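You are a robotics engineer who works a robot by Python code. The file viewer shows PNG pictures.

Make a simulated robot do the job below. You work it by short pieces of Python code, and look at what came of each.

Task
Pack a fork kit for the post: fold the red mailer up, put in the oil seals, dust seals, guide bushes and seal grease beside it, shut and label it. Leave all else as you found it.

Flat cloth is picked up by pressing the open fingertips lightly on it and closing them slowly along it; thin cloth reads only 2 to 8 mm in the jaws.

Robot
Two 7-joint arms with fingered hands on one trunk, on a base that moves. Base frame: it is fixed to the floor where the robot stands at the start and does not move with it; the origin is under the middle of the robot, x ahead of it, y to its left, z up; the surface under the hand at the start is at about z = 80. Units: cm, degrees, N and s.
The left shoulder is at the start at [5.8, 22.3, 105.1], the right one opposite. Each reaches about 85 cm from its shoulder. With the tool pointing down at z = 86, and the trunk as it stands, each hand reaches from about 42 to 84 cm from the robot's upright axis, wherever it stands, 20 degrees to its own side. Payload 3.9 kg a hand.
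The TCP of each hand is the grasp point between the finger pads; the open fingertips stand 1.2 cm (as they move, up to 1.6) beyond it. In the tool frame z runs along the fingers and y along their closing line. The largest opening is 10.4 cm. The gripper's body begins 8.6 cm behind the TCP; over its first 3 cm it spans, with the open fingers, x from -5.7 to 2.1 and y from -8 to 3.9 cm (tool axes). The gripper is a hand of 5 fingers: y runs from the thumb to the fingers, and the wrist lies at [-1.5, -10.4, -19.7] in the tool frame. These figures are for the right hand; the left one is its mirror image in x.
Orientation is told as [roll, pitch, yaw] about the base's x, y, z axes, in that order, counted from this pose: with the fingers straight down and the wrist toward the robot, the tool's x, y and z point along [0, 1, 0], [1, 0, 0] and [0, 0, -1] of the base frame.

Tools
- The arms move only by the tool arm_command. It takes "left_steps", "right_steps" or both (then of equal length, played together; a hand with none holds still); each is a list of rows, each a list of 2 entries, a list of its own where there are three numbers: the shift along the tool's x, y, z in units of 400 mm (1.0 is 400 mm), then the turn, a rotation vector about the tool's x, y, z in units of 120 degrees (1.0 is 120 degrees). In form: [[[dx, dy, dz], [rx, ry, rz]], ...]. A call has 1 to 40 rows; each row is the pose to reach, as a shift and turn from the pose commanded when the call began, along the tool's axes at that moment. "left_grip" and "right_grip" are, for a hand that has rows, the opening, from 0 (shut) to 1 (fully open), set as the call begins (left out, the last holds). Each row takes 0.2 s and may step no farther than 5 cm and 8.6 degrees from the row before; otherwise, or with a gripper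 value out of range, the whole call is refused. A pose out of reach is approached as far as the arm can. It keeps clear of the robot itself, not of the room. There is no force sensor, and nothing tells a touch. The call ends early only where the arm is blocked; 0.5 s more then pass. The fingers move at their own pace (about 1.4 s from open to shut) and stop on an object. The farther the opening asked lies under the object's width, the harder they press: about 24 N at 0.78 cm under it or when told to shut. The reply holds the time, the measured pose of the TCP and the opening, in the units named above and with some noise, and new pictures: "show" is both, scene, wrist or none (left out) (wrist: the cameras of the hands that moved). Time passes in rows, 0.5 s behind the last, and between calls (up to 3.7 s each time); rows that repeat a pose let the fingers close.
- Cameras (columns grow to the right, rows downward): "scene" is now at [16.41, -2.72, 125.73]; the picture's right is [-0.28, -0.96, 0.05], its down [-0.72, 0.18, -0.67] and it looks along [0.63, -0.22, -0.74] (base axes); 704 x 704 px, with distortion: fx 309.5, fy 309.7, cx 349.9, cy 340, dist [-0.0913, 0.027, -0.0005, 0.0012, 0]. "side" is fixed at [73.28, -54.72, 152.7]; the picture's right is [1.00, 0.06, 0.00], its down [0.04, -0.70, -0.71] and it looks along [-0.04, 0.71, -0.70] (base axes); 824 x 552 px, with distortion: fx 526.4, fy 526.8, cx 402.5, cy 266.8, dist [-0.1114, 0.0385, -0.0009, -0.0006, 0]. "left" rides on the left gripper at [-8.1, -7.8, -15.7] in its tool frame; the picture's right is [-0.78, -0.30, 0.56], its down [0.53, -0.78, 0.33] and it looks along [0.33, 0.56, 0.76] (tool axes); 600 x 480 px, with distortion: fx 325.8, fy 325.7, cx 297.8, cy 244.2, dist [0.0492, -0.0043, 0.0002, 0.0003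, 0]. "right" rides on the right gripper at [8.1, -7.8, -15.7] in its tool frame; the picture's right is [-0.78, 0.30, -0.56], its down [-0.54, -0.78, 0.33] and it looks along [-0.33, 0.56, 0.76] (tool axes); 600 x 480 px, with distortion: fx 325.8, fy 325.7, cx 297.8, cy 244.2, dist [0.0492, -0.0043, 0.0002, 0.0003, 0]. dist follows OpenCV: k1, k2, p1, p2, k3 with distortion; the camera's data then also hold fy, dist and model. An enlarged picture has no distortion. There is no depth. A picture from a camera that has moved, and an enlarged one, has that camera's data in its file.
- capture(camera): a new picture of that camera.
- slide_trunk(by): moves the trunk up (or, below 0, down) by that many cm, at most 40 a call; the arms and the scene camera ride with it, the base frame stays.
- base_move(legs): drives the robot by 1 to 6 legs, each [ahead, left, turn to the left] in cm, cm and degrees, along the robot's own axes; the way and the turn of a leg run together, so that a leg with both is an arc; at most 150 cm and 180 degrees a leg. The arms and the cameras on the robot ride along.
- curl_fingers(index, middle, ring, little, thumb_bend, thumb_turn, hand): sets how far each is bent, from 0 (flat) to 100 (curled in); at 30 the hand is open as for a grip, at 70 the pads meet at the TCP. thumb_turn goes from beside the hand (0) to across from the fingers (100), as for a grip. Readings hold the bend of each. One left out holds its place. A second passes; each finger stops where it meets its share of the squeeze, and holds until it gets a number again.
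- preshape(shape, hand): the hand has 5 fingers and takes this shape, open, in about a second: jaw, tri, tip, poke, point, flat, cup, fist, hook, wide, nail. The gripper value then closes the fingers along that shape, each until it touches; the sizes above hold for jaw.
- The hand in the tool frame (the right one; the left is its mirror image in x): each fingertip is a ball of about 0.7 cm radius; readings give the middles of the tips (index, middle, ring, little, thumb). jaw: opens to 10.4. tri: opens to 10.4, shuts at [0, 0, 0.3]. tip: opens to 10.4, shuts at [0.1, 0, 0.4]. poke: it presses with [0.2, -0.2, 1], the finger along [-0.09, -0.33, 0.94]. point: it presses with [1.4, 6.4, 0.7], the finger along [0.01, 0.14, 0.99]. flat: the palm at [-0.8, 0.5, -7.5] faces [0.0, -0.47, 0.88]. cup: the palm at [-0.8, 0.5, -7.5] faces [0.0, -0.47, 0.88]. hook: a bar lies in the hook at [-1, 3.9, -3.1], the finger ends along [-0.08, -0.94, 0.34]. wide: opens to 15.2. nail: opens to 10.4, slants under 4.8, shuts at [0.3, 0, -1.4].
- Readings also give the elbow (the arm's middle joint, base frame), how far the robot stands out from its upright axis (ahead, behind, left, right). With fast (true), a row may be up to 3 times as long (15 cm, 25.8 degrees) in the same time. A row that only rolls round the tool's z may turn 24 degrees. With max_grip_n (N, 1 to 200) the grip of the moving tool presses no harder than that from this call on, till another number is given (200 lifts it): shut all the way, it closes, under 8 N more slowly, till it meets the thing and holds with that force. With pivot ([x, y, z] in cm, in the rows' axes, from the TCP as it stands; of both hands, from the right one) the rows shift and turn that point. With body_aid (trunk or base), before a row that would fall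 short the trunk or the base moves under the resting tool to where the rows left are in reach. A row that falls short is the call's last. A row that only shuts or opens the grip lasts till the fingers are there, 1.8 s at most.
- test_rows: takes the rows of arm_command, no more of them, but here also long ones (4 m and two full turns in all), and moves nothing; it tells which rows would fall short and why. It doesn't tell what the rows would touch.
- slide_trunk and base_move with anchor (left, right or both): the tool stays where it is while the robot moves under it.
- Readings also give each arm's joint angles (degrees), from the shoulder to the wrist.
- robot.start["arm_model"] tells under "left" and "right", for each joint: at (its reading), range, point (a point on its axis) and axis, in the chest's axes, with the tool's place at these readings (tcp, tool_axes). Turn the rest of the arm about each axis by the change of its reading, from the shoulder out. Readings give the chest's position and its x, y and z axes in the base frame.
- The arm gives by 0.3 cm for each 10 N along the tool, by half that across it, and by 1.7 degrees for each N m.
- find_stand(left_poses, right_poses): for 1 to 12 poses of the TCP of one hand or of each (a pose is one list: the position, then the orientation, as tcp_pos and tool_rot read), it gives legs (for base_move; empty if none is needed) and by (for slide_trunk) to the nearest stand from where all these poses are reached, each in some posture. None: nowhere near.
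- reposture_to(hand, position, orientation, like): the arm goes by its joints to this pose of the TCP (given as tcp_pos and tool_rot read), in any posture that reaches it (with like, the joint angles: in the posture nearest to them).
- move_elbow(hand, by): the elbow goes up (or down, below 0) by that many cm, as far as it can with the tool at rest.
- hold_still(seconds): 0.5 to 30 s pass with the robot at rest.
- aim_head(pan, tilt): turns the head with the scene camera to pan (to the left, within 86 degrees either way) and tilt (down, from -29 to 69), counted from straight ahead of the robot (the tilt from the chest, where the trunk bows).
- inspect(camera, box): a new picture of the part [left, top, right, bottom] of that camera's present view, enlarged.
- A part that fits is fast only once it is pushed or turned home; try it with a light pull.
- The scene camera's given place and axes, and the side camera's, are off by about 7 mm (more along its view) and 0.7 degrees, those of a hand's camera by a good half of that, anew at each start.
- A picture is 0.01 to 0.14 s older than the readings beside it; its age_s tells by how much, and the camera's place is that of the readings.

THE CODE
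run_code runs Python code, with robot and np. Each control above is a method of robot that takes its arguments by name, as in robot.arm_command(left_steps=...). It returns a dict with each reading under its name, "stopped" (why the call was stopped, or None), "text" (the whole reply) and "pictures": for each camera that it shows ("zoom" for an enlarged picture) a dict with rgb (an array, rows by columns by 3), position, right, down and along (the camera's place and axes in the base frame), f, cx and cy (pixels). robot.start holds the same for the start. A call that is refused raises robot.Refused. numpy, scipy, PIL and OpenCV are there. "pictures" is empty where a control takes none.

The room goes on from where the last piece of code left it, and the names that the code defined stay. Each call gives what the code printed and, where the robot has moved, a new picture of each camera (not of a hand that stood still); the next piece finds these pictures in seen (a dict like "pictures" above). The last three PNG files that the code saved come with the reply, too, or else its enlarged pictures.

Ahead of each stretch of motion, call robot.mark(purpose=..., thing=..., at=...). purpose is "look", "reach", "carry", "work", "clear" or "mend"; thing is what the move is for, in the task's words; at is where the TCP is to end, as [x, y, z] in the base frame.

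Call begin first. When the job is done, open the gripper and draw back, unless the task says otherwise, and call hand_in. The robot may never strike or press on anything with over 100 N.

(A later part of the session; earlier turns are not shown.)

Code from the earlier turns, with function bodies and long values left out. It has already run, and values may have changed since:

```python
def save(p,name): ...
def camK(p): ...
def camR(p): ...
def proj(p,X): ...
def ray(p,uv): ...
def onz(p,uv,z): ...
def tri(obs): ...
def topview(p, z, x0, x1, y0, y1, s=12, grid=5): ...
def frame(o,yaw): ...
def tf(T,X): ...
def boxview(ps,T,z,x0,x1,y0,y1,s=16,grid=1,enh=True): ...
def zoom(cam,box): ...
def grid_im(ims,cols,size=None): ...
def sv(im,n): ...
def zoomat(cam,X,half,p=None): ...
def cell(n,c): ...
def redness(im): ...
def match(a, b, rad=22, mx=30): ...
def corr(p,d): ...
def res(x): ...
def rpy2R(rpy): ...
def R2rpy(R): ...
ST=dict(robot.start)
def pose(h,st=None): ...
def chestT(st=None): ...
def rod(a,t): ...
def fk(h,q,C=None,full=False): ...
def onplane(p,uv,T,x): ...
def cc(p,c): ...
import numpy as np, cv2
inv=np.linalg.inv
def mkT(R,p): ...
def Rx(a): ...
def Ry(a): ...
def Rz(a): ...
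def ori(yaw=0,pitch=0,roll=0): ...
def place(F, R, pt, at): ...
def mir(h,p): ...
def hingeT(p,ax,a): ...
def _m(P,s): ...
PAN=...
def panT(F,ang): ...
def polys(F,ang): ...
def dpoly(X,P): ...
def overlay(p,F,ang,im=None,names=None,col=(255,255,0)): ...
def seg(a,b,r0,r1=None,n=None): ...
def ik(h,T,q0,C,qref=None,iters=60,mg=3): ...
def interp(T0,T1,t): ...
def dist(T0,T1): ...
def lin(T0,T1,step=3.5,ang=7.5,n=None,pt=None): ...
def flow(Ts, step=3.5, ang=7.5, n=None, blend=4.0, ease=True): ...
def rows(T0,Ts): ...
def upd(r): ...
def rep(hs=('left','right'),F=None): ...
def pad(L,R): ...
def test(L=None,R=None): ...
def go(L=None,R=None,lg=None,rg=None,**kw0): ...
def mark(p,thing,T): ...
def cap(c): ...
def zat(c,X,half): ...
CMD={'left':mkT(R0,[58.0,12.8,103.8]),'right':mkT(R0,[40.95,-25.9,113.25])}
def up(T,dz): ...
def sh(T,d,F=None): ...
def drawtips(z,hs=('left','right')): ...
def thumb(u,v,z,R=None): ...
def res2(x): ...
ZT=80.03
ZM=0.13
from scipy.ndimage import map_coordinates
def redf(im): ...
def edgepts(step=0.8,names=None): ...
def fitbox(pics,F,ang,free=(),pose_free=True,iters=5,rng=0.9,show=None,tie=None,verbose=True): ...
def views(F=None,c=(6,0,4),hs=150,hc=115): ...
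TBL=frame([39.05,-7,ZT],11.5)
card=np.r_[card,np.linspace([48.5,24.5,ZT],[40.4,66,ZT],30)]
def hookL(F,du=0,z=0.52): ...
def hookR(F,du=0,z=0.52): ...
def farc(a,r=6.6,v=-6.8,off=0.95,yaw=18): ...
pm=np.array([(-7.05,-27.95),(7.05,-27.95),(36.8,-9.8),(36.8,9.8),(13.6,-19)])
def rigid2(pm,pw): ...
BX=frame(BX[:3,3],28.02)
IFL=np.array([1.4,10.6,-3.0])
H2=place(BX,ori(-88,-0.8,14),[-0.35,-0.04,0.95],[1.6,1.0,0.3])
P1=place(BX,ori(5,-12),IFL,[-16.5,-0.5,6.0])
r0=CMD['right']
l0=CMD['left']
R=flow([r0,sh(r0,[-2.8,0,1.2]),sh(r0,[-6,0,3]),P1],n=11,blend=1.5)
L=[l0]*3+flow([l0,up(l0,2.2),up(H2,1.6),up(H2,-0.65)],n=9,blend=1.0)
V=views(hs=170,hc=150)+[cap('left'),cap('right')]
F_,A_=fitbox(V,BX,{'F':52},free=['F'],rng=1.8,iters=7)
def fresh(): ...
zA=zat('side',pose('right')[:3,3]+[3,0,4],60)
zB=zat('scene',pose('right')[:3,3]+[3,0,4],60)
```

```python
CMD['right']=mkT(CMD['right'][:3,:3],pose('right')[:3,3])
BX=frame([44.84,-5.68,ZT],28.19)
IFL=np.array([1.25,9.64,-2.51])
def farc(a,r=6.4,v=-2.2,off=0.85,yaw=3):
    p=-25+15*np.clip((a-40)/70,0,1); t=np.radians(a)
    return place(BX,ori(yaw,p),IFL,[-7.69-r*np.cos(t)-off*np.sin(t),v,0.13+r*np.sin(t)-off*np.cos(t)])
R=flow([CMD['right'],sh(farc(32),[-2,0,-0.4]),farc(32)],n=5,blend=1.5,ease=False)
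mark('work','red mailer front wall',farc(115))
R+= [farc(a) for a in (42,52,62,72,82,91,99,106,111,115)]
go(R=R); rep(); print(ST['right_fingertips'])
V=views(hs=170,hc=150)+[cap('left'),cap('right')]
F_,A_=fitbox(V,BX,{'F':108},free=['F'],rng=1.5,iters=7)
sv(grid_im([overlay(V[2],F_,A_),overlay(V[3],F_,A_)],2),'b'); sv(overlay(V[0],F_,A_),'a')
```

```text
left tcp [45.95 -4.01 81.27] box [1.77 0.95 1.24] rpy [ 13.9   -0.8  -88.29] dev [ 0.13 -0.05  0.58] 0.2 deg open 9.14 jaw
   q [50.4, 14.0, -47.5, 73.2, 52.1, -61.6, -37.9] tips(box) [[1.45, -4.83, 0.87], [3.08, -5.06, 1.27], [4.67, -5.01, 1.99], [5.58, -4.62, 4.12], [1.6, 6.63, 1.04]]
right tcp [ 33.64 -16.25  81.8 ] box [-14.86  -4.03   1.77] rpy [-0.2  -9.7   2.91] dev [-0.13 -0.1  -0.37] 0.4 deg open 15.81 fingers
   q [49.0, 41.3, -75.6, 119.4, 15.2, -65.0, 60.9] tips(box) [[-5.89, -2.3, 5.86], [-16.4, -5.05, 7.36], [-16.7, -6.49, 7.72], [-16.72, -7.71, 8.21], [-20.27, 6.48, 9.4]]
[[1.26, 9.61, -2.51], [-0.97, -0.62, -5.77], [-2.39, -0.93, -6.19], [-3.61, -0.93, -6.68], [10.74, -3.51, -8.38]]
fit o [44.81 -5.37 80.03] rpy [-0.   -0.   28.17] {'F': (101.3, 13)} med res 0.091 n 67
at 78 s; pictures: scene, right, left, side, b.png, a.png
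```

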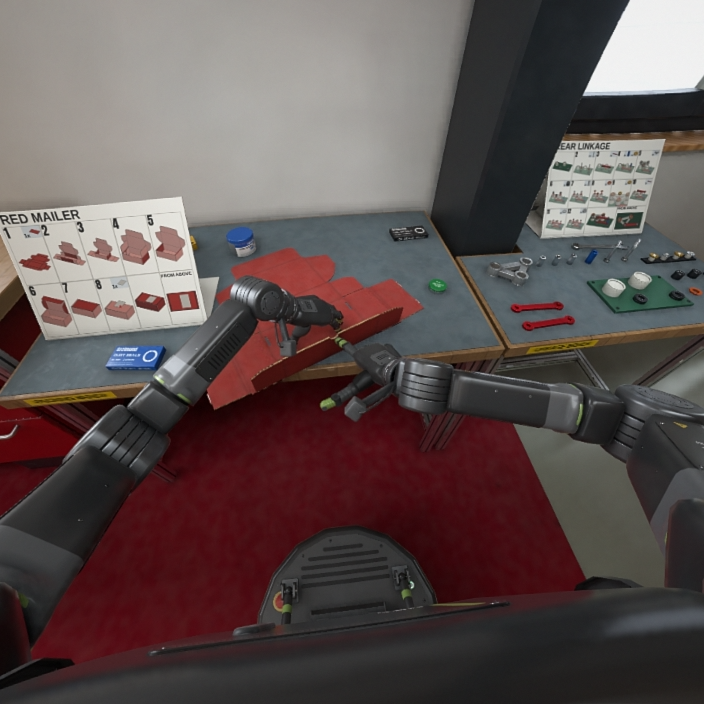

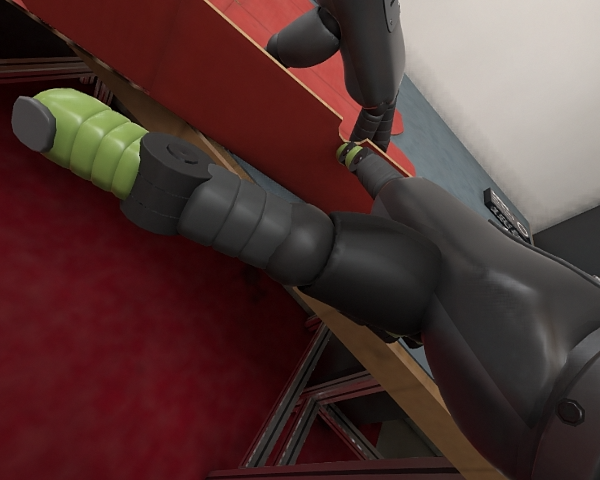

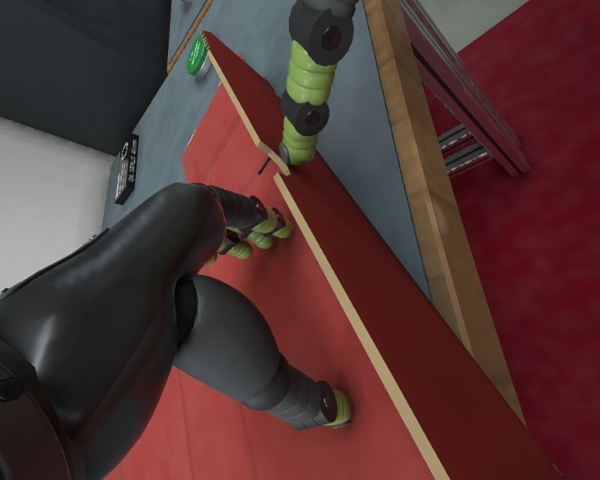

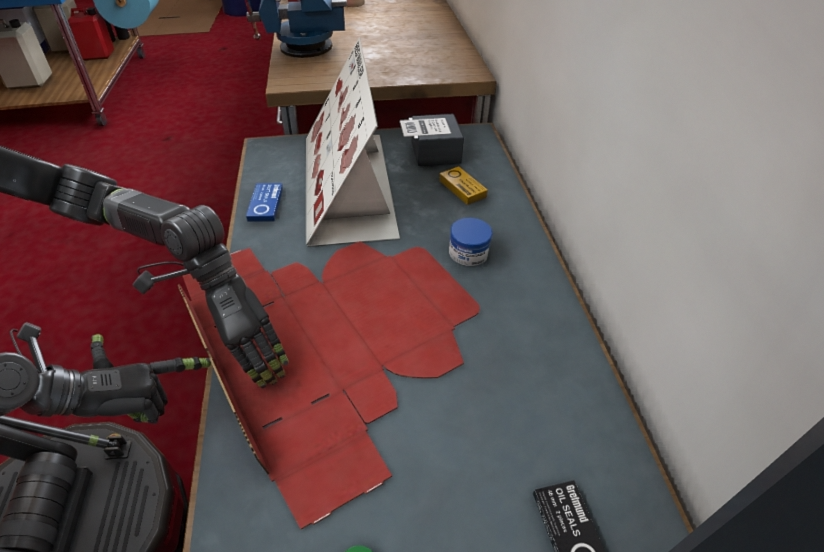

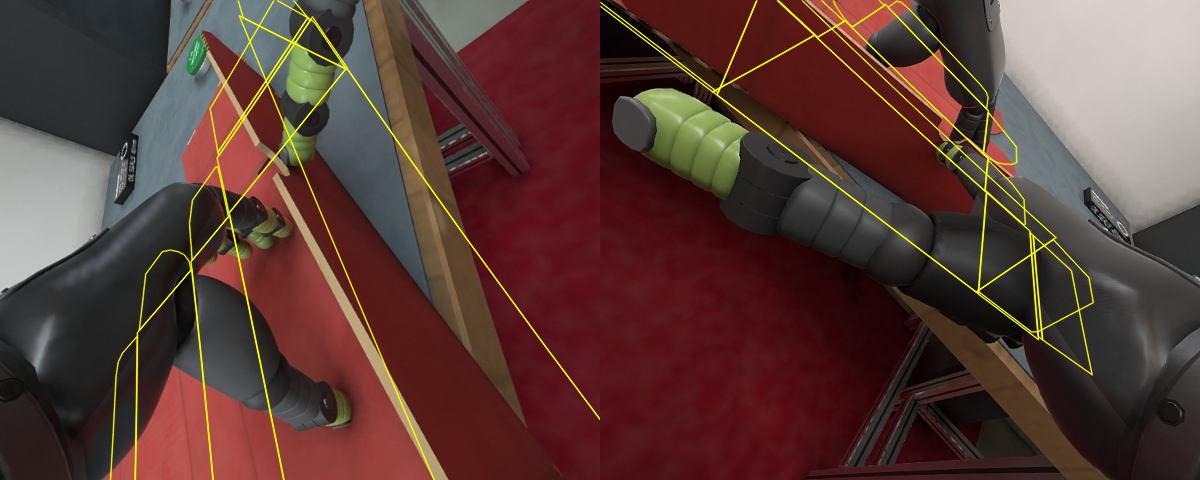

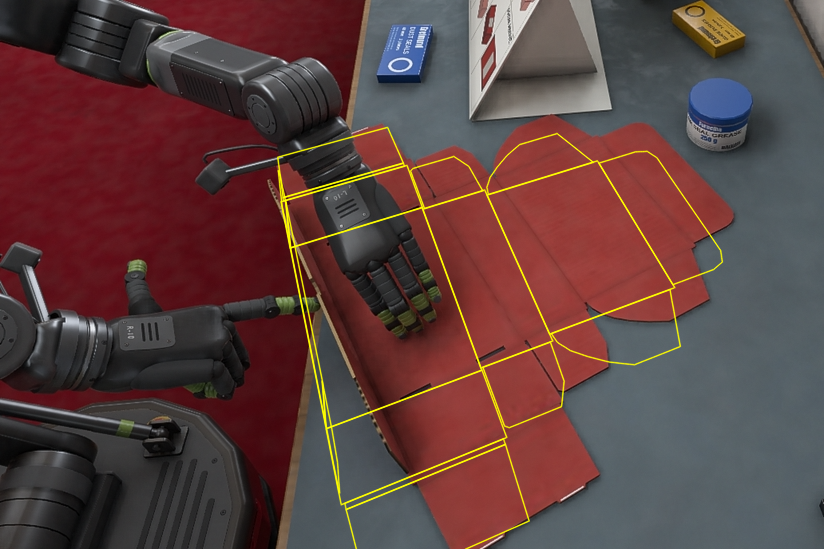

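```python
sd=cap('side'); 
pw=onz(sd,[(302,528),(390,478),(479,313),(422,249),(397,408)],ZT+0.2)
F0=rigid2(pm,pw)
V=views(F0,hs=170,hc=150)+[cap('left'),cap('right')]
F_,A_=fitbox(V,F0,{'F':90},free=['F'],rng=1.5,iters=7)
def flat(F): return frame([F[0,3],F[1,3],ZT],np.degrees(np.arctan2(F[1,0],F[0,0])))
BX=flat(F_); ANG=A_; rep()
sv(overlay(V[0],F_,A_),'a'); sv(grid_im([overlay(V[2],F_,A_),overlay(V[3],F_,A_)],2),'b')
print({n:round(dpoly(card,P).min(),1) for n,P in polys(BX,ANG).items()})
print('table edge in box frame',tf(inv(BX)@TBL,[[0,-20,0],[0,0,0],[0,12,0],[0,25,0]]))
```

```text
fit o [48.04 -3.55 80.11] rpy [ 0.   -0.   35.41] {'F': (75.9, 44)} med res 0.049 n 479
left tcp [45.95 -4.01 81.27] box [-1.97  0.83  1.24] rpy [ 13.9   -0.8  -95.51] dev [ 0.12 -0.07  0.58] 0.2 deg open 9.14 jaw
   q [50.4, 14.0, -47.5, 73.2, 52.1, -61.6, -37.9] tips(box) [[-3.01, -4.86, 0.87], [-1.42, -5.29, 1.27], [0.16, -5.44, 1.99], [1.11, -5.17, 4.12], [-1.42, 6.49, 1.04]]
right tcp [ 33.64 -16.25  81.8 ] box [-19.09  -2.01   1.77] rpy [-0.2  -9.7  -4.31] dev [-0.14 -0.09 -0.37] 0.4 deg open 15.81 fingers
   q [49.0, 41.3, -75.6, 119.4, 15.2, -65.0, 60.9] tips(box) [[-9.97, -1.43, 5.86], [-20.75, -2.84, 7.36], [-21.23, -4.23, 7.72], [-21.4, -5.43, 8.21], [-23.14, 9.09, 9.4]]
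{'base': np.float64(13.8), 'F': np.float64(26.6), 'K': np.float64(10.4), 'lid': np.float64(5.2), 'tuck': np.float64(4.4), 'eFR': np.float64(42.1), 'eKR': np.float64(32.0), 'SR': np.float64(35.2), 'PR': np.float64(42.5), 'IR': np.float64(43.1), 'wR': np.float64(26.0), 'eFL': np.float64(24.7), 'eKL': np.float64(4.7), 'SL': np.float64(9.3), 'PL': np.float64(9.5), 'IL': np.float64(9.3), 'wL': np.float64(0.4)}
table edge in box frame [[-17.43 -15.89   0.  ]
 [ -9.33   2.39   0.  ]
 [ -4.46  13.36   0.  ]
 [  0.81  25.25   0.  ]]
at 80 s; pictures: a.png, b.png
```

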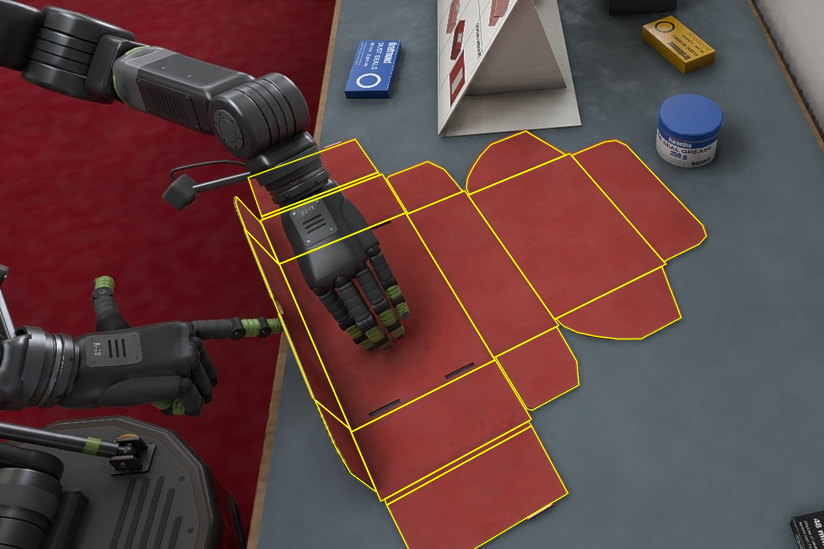

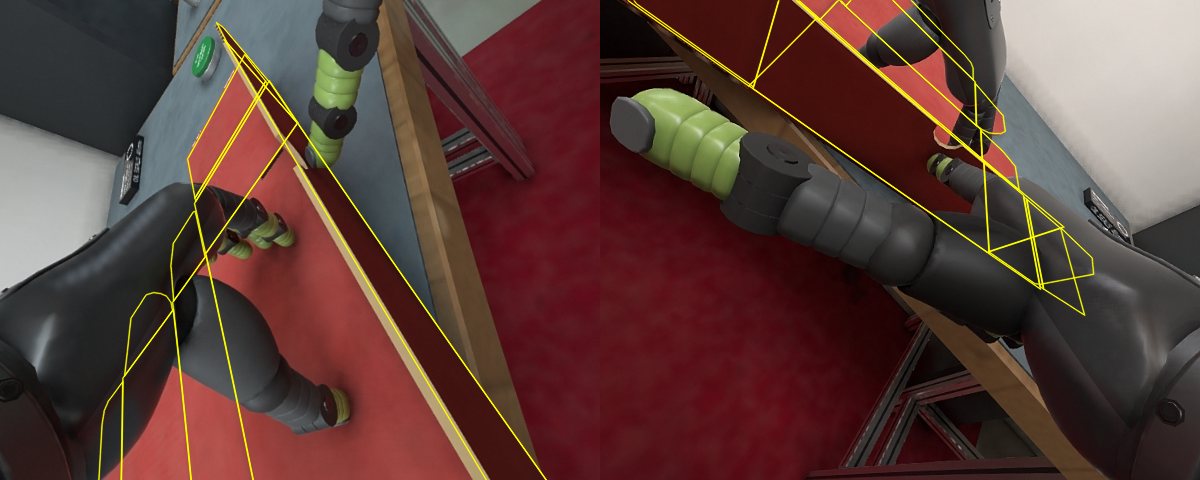

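```python
CMD['right']=mkT(CMD['right'][:3,:3],CMD['right'][:3,3]+[0,0,-0.2])
r0=CMD['right']; l0=CMD['left']
Rb=place(BX,ori(0,-16),IFL,[-14.6,-3.0,4.6])
R=flow([r0,Rb],n=5); L=[l0]*3+flow([l0,up(l0,3)],n=3,ease=False)
mark('mend','red mailer front wall',L[-1])
go(L,R)
upd(robot.preshape(shape='tip',hand='left'))
r=upd(robot.base_move(legs=[[7,0,0]],anchor='both')); print(r['stopped'],ST['robot x, y, heading'])
rep(); 
for h in CMD: CMD[h]=pose(h)
print(ST['left_fingertips'])
V=views(hs=170,hc=150)+[cap('left'),cap('right')]
F_,A_=fitbox(V,BX,{'F':56},free=['F'],rng=1.2,iters=6)
sv(grid_im([overlay(V[2],F_,A_),overlay(V[3],F_,A_)],2),'b')
```

```text
None [-4.13, -15.12, 10.3]
left tcp [45.47 -4.02 84.25] box [-2.37  1.1   4.22] rpy [ 13.8   -0.9  -95.51] dev [-0.28  0.2   0.56] 0.3 deg open 9.67 tip
   q [44.7, 20.4, -47.5, 95.0, 47.5, -68.9, -25.3] tips(box) [[-2.83, -4.64, 4.08], [-2.56, 1.64, 9.0], [-1.27, 1.81, 10.04], [-0.37, 1.82, 11.06], [-1.69, 7.12, 3.93]]
right tcp [ 31.41 -20.42  79.85] box [-23.33  -4.12  -0.18] rpy [  0.1  -16.2    0.19] dev [-0.15  0.13  0.29] 0.3 deg open 15.95 fingers
   q [33.0, 56.2, -78.4, 134.1, -8.5, -56.4, 69.3] tips(box) [[-14.85, -2.85, 4.79], [-25.53, -5.11, 5.19], [-25.94, -6.53, 5.5], [-26.07, -7.75, 5.97], [-29.09, 6.61, 6.89]]
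[[0.03, 5.76, 0.24], [0.91, -0.44, -4.71], [2.38, -0.72, -5.42], [3.5, -0.8, -6.2], [0.05, -6.06, 0.21]]
fit o [48.   -3.57 80.14] rpy [ 0.   -0.   35.43] {'F': (53.7, 20)} med res 0.038 n 382
at 86 s; pictures: scene, right, left, side, b.png
```

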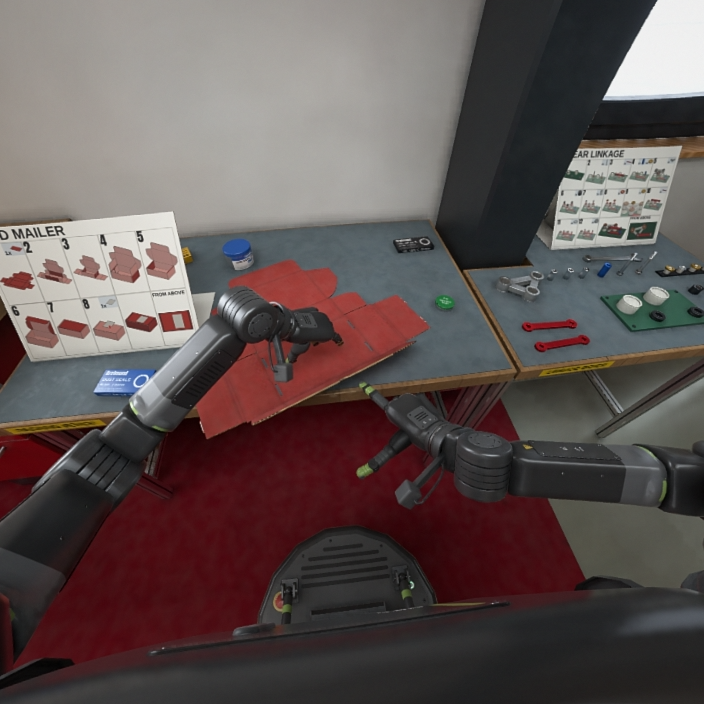

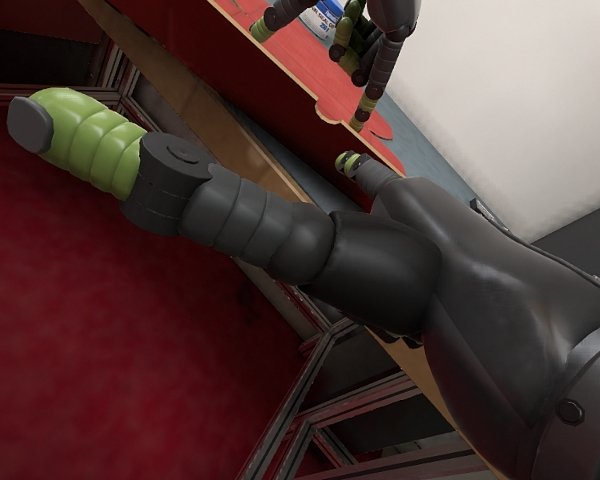

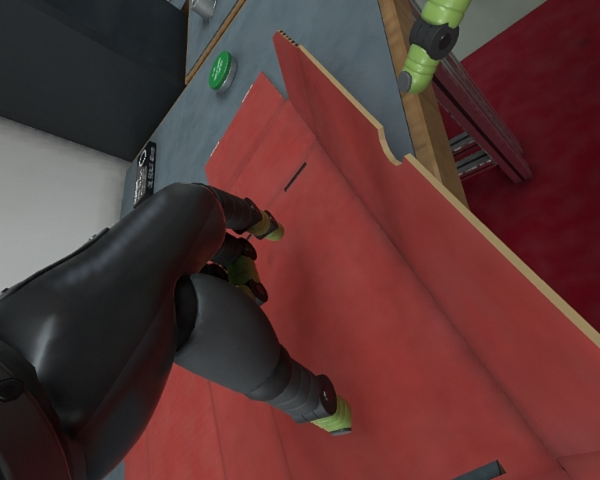

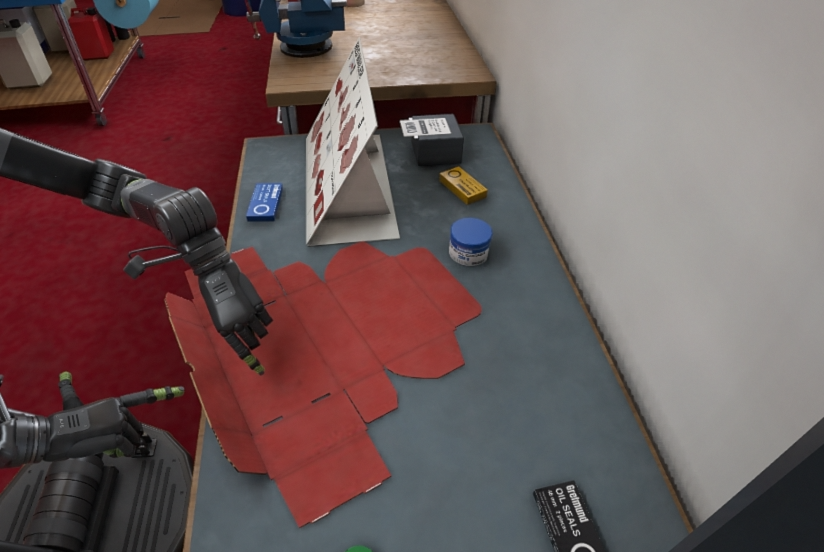

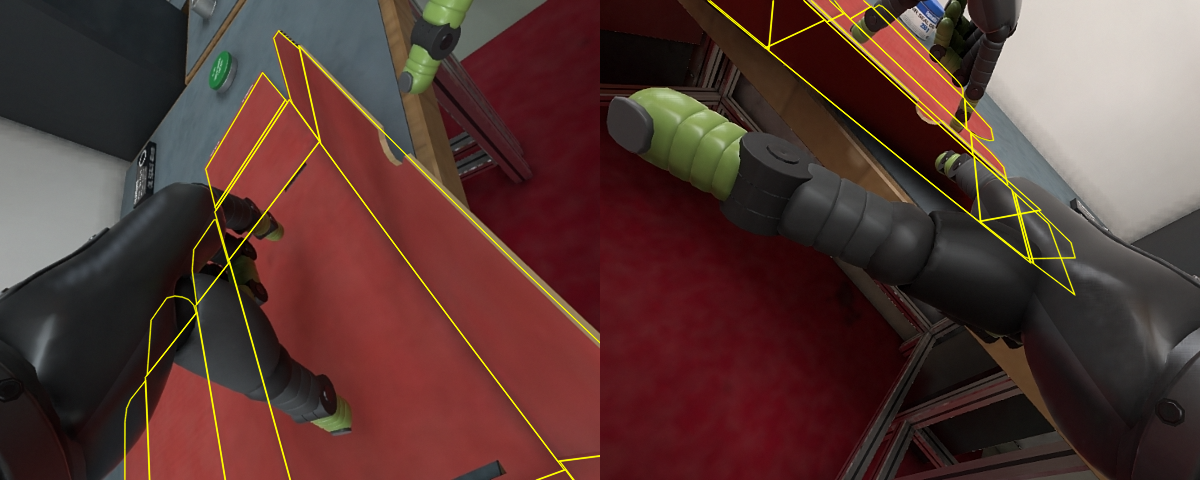

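```python
BX=flat(F_); ANG={'F':55}
MIDL=np.array([0.04,-0.15,0.22])
def cornerF(F,u=-7.0,z=1.2): return place(F,ori(-90,0,-35),MIDL,[u,-3.0,z])
BN=BX@hingeT([0,28,0],[0,0,1],-5.5)
print(BN[:3,3],{n:round(dpoly(card,P).min(),1) for n,P in polys(BN,ANG).items() if n in('wL','tuck','eKL')},tf(inv(BN)@TBL,[[0,-12,0],[0,0,0],[0,12,0]]))
l0=CMD['left']
L=flow([l0,cornerF(BX,-5.2,2.2),cornerF(BX,-6.9,1.2)],n=9,blend=2)
pth=flow([BX,BN],n=5)
L+=[cornerF(F,-7.25,1.2) for F in pth]
Rb2=place(BN,ori(0,-16),IFL,[-13.3,-3.0,4.4])
R=[CMD['right']]*8+flow([CMD['right'],Rb2],n=6)
mark('mend','red mailer front wall',L[-1])
go(L,R); BX=BN; rep()
V=views(hs=170,hc=150)+[cap('left'),cap('right')]
F_,A_=fitbox(V,BX,{'F':55},free=['F'],rng=1.8,iters=7); BX=flat(F_); rep()
sv(overlay(V[0],F_,A_),'a'); sv(grid_im([overlay(V[2],F_,A_),overlay(V[3],F_,A_)],2),'b')
```

```text
[45.74 -5.02 80.03] {'tuck': np.float64(7.7), 'eKL': np.float64(6.3), 'wL': np.float64(3.0)} [[-10.58  -9.76   0.  ]
 [ -6.79   1.63   0.  ]
 [ -2.99  13.01   0.  ]]
left tcp [ 41.23 -11.42  81.34] box [-7.1  -3.29  1.31] rpy [-35.1   -0.3  -89.83] dev [ 0.05 -0.14 -0.09] 0.4 deg open 9.69 tip
   q [48.2, 5.3, -39.1, 59.6, 78.4, -84.0, -28.5] tips(box) [[-7.31, -8.4, 1.05], [-3.65, -2.83, 4.64], [-2.04, -2.54, 4.37], [-0.68, -2.46, 4.37], [-7.2, 2.77, 1.08]]
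right tcp [ 28.87 -19.8   79.33] box [-21.99  -4.39  -0.7 ] rpy [  0.1  -15.9   -0.03] dev [-0.12 -0.14 -0.03] 0.1 deg open 15.95 fingers
   q [27.5, 51.4, -78.7, 136.4, -15.9, -66.9, 72.3] tips(box) [[-13.49, -3.15, 4.22], [-24.17, -5.37, 4.68], [-24.59, -6.79, 4.99], [-24.72, -8.01, 5.46], [-27.68, 6.36, 6.4]]
fit o [45.45 -4.65 80.12] rpy [ 0.   -0.   30.72] {'F': (50.9, 15)} med res 0.046 n 385
left tcp [ 41.23 -11.42  81.34] box [-7.09 -3.66  1.31] rpy [-35.1   -0.3  -90.62] dev [ 0.05 -0.14 -0.09] 0.4 deg open 9.69 tip
   q [48.2, 5.3, -39.1, 59.6, 78.4, -84.0, -28.5] tips(box) [[-7.37, -8.77, 1.05], [-3.63, -3.24, 4.64], [-2.02, -2.98, 4.37], [-0.65, -2.91, 4.37], [-7.1, 2.4, 1.08]]
right tcp [ 28.87 -19.8   79.33] box [-21.99  -4.55  -0.7 ] rpy [  0.1  -15.9   -0.82] dev [-0.12 -0.14 -0.03] 0.1 deg open 15.95 fingers
   q [27.5, 51.4, -78.7, 136.4, -15.9, -66.9, 72.3] tips(box) [[-13.47, -3.42, 4.22], [-24.18, -5.5, 4.68], [-24.62, -6.91, 4.99], [-24.77, -8.13, 5.46], [-27.53, 6.28, 6.4]]
at 91 s; pictures: scene, right, left, side, a.png, b.png
```

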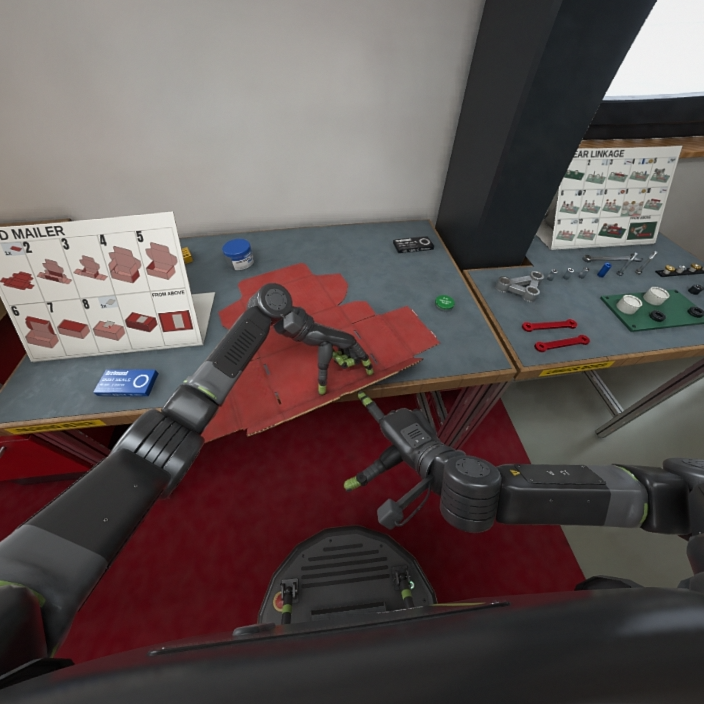

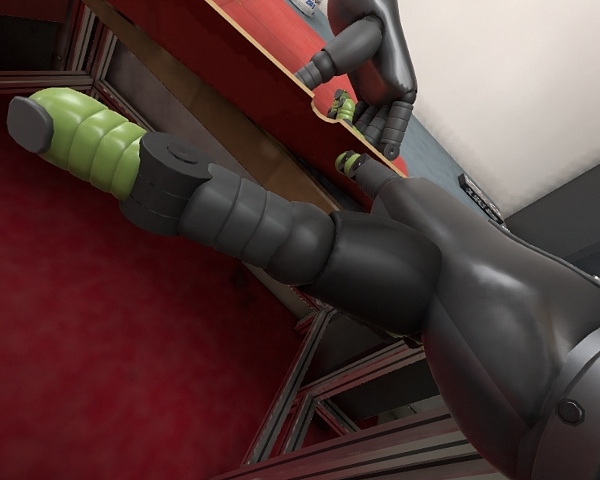

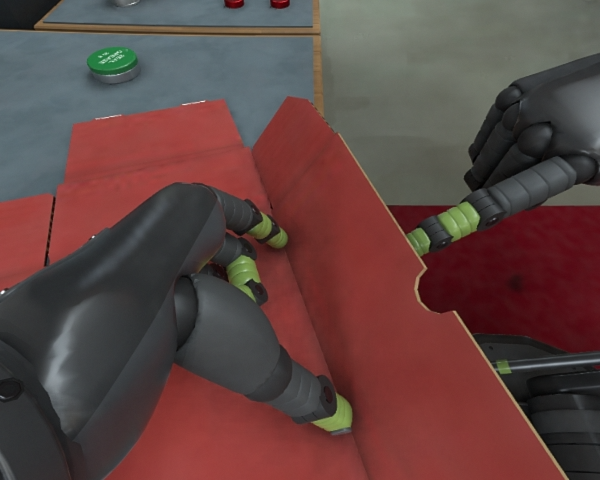

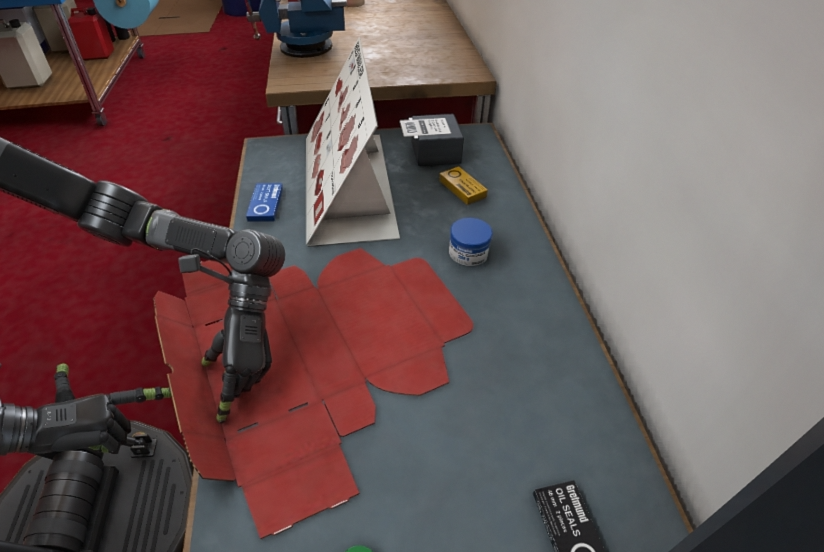

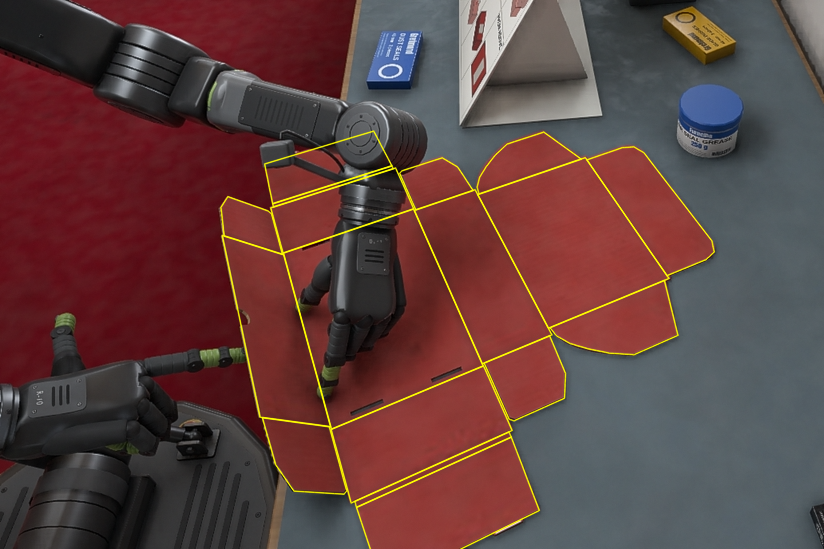

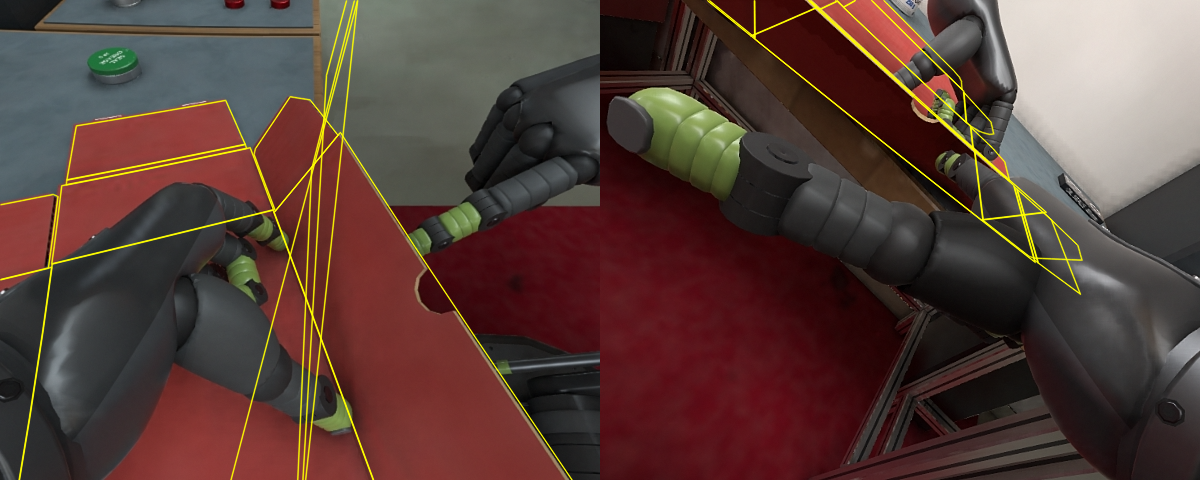

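```python
C1=sh(up(CMD['left'],-0.5),[0.55,0,0])
def farc(a,r=6.5,v=-3.4,off=0.85,yaw=-2):
    p=-18+8*np.clip((a-50)/60,0,1); t=np.radians(a)
    return place(BX,ori(yaw,p),IFL,[-7.69-r*np.cos(t)-off*np.sin(t),v,0.13+r*np.sin(t)-off*np.cos(t)])
R=[CMD['right'],farc(48)]+[farc(a) for a in (58,68,78,88,97,105,111,115)]
L=[interp(CMD['left'],C1,0.6),C1]
mark('work','red mailer front wall',R[-1])
go(L,R); rep(); print(ST['left_fingertips'])
V=views(hs=170,hc=150)+[cap('left'),cap('right')]
F_,A_=fitbox(V,BX,{'F':106},free=['F'],rng=1.5,iters=7)
sv(overlay(V[0],F_,A_),'a'); sv(grid_im([overlay(V[2],F_,A_),overlay(V[3],F_,A_)],2),'b')
```

```text
left tcp [ 41.86 -10.98  81.19] box [-6.32 -3.6   1.16] rpy [-35.     0.3  -90.32] dev [ 0.27 -0.09  0.26] 0.6 deg open 9.69 tip
   q [49.2, 4.7, -39.1, 56.9, 78.2, -83.9, -29.6] tips(box) [[-6.44, -9.53, 0.89], [-2.87, -3.2, 4.5], [-1.26, -2.93, 4.24], [0.11, -2.85, 4.24], [-6.2, 2.34, 0.99]]
right tcp [ 34.76 -16.09  82.13] box [-15.04  -4.37   2.1 ] rpy [  0.1  -10.3   -1.82] dev [-0.23 -0.03 -0.13] 0.4 deg open 15.95 fingers
   q [40.3, 42.3, -73.2, 129.6, 6.6, -73.4, 63.9] tips(box) [[-6.08, -3.56, 6.07], [-16.71, -5.29, 7.66], [-17.13, -6.7, 8.02], [-17.26, -7.92, 8.5], [-19.66, 6.53, 9.72]]
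[[0.07, 5.93, 0.24], [0.91, -0.44, -4.71], [2.38, -0.72, -5.42], [3.5, -0.8, -6.2], [0.19, -5.94, 0.11]]
fit o [45.75 -4.5  80.15] rpy [ 0.   -0.   31.03] {'F': (101.2, 58)} med res 0.049 n 505
at 94 s; pictures: scene, right, left, side, a.png, b.png
```

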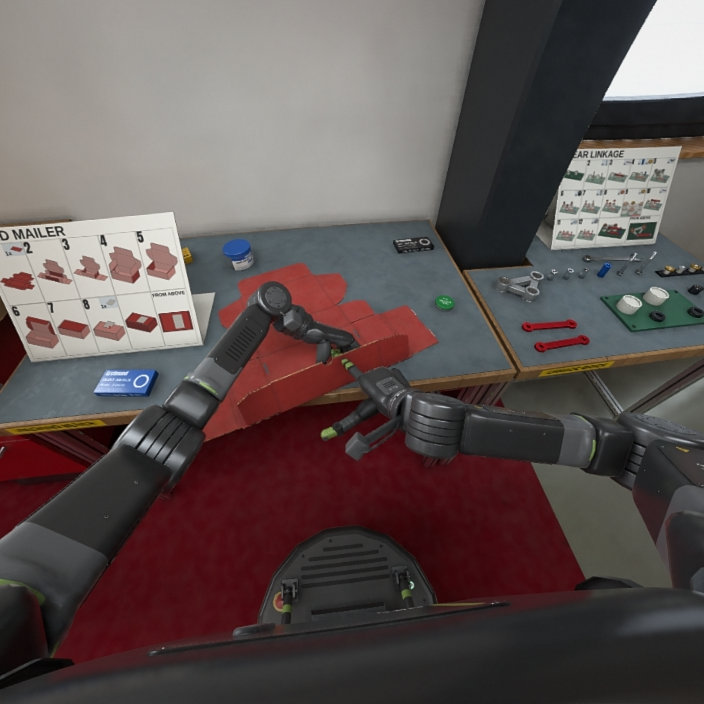

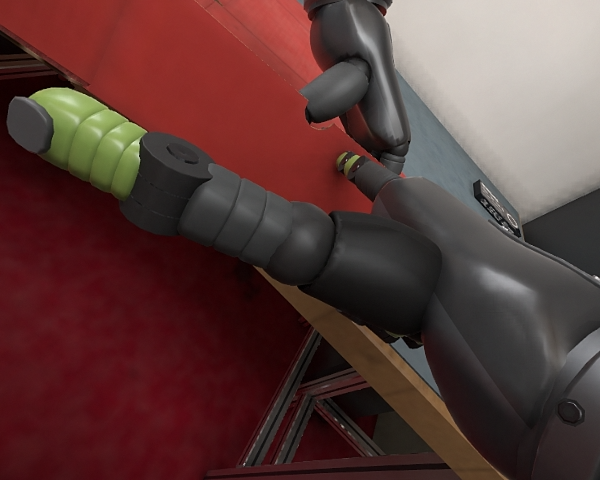

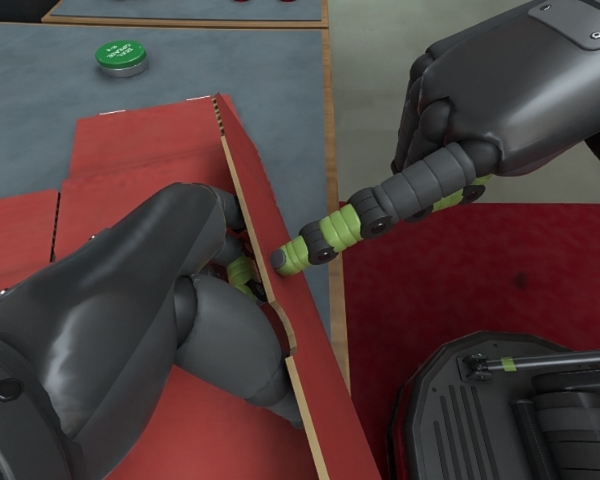

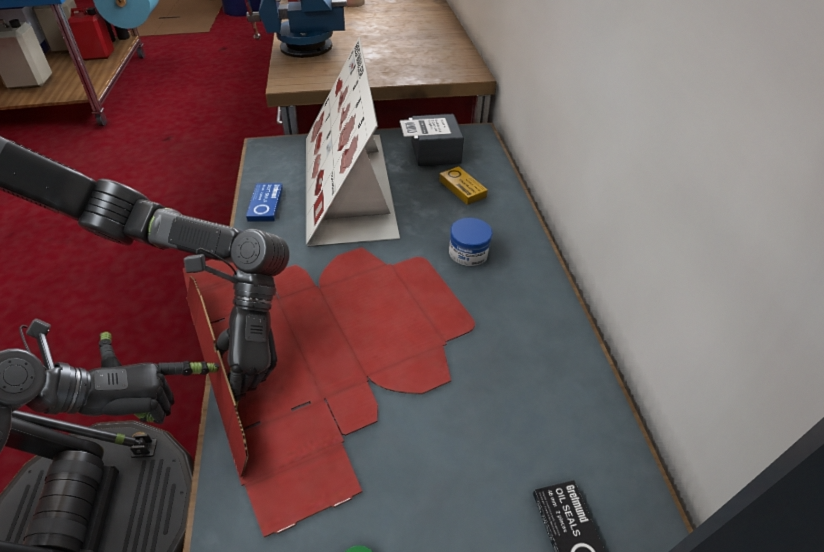

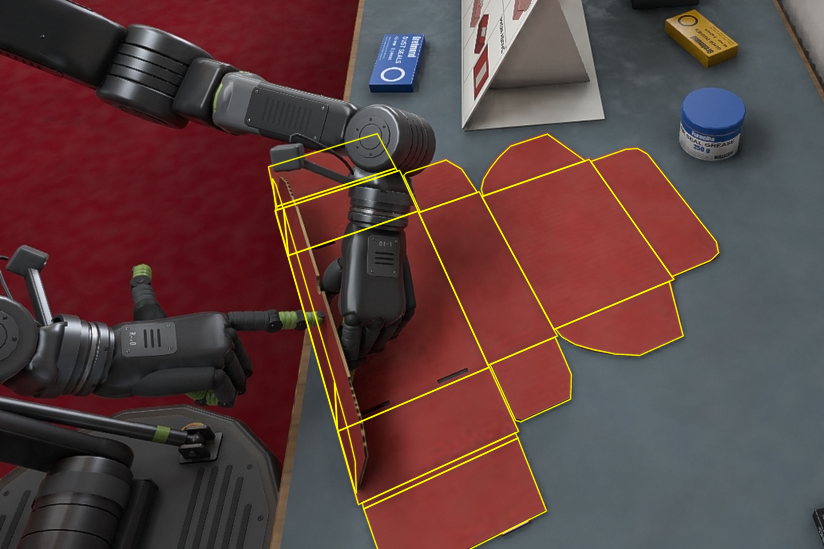

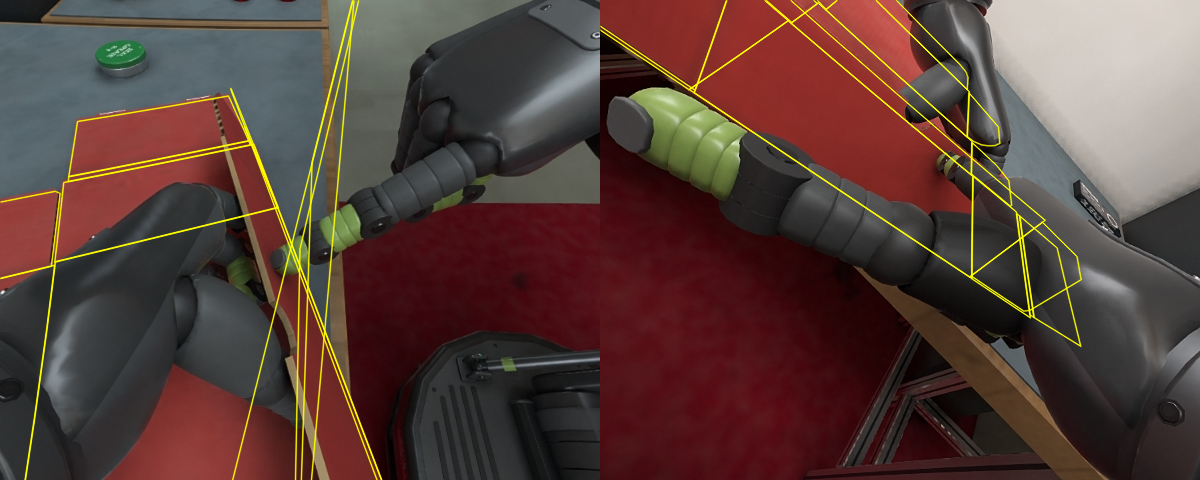

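```python
lib3=r'''
def kraft(im):
    f=im.astype(float); R,G,B_=f[...,0]+1,f[...,1],f[...,2]
    return (np.exp(-((G/R-0.78)/0.13)**2)*np.exp(-((B_/R-0.52)/0.17)**2)*np.clip(R/70,0,1))
def kids(n):
    o=[n]
    for k,v in PAN.items():
        if v[0]==n: o+=kids(k)
    return o
def cutpts(names):
    E=[]
    for n in names:
        P=np.array(PAN[n][3]); hs=[(v[1],v[2]) for k,v in PAN.items() if (k==n or v[0]==n) and v[0]]
        for i in range(len(P)):
            a,b=P[i],P[(i+1)%len(P)]
            if any(all(abs((q-np.array(p))@np.array([ax[1],ax[0]]))<0.05 for q in(a,b)) for p,ax in hs): continue
            k=max(1,int(np.linalg.norm(b-a)/0.3))
            E.append((n,np.c_[np.linspace(a,b,k),np.full(k,ZM)]))
    return E
def scan(pics,F,ang,n,lo,hi,names=None,step=0.5):
    E=cutpts(names or kids(n)); A=np.arange(lo,hi+1e-6,step); out=[]
    for p in pics:
        K=cv2.GaussianBlur(kraft(p['rgb']),(0,0),1.2); sc=[]
        for a in A:
            T=panT(F,{**ang,n:a}); uv=proj(p,np.concatenate([tf(T[m],X) for m,X in E]))
            sc.append(map_coordinates(K,[uv[:,1],uv[:,0]],order=1,mode='constant').mean())
        sc=np.array(sc); out.append((float(A[sc.argmax()]),round(float(sc.max()-np.median(sc)),3)))
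    print(n,out); return out
'''
open('lib3.py','w').write(lib3); exec(lib3)
BX=flat(F_); BXv=up(BX,0.08)
scan(V,BXv,{},'F',95,125)
sv(grid_im([overlay(V[2],BXv,{'F':111},names=['F','eFR','eFL']),overlay(V[3],BXv,{'F':111},names=['F','eFR','eFL'])],2),'b')
```

```text
F [(111.0, 0.256), (113.0, 0.149), (111.0, 0.155), (114.0, 0.001)]
at 94 s; pictures: b.png
```

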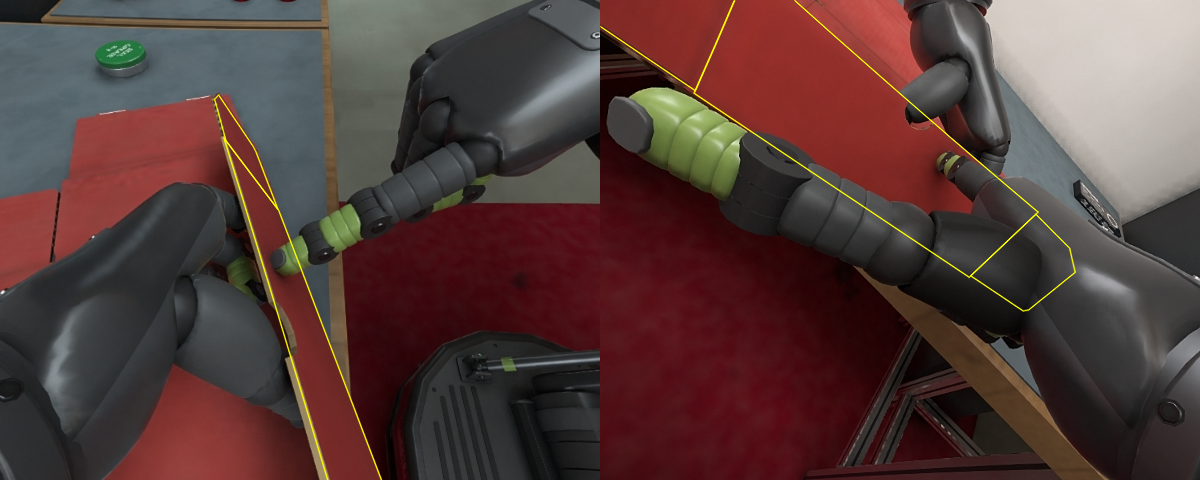

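```python
BXo=BX; BX=frame([45.45,-4.65,ZT],30.72)
R=[farc(118),farc(120),farc(120)]
mark('work','red mailer front wall',R[-1])
go([CMD['left']]*3,R)
V=[zat('side',tf(BX,[-6,0,4]),90),cap('left')]; Fv=up(flat(fitbox(views(hs=170,hc=150),BXo,{'F':114})[0]),0.08); scan(V,Fv,{},'F',100,130)
R=[farc(a) for a in (112,102,92,83,76)]
mark('clear','red mailer front wall',R[-1])
go([CMD['left']]*3,R); rep()
V=views(hs=170,hc=150)+[cap('left'),cap('right')]
F_,A_=fitbox(V,BXo,{'F':90},rng=0.8); BX=flat(F_)
scan(V,up(BX,0.08),{},'F',70,110);
```

```text
fit o [45.65 -4.42 80.15] rpy [ 0.   -0.   30.23] {} med res 0.045 n 383
F [(116.0, 0.327), (115.5, 0.146)]
left tcp [ 41.86 -11.1   81.24] box [-6.38 -3.71  1.21] rpy [-35.    -0.6  -90.62] dev [ 0.21 -0.19  0.31] 0.6 deg open 8.68 tip
   q [49.1, 4.8, -38.8, 57.0, 78.7, -83.8, -30.3] tips(box) [[-6.84, -8.64, 0.85], [-2.93, -3.27, 4.54], [-1.31, -3.01, 4.28], [0.05, -2.95, 4.27], [-6.43, 1.97, 1.13]]
right tcp [ 31.49 -18.04  81.51] box [-18.84  -4.38   1.48] rpy [ -0.1  -14.6   -1.82] dev [-0.01 -0.03  0.1 ] 0.2 deg open 15.93 fingers
   q [33.4, 47.3, -76.1, 135.4, -6.3, -71.6, 68.6] tips(box) [[-10.06, -3.41, 6.44], [-20.93, -5.27, 6.91], [-21.38, -6.68, 7.24], [-21.54, -7.89, 7.72], [-24.02, 6.56, 8.67]]
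fit o [45.59 -4.44 80.16] rpy [ 0.   -0.   30.08] {} med res 0.041 n 384
F [(81.0, 0.245), (81.5, 0.224), (82.0, 0.109), (79.0, 0.075)]
at 98 s; pictures: scene, right, left, side, 558_zoom.png, 561_zoom.png, 563_zoom.png
```

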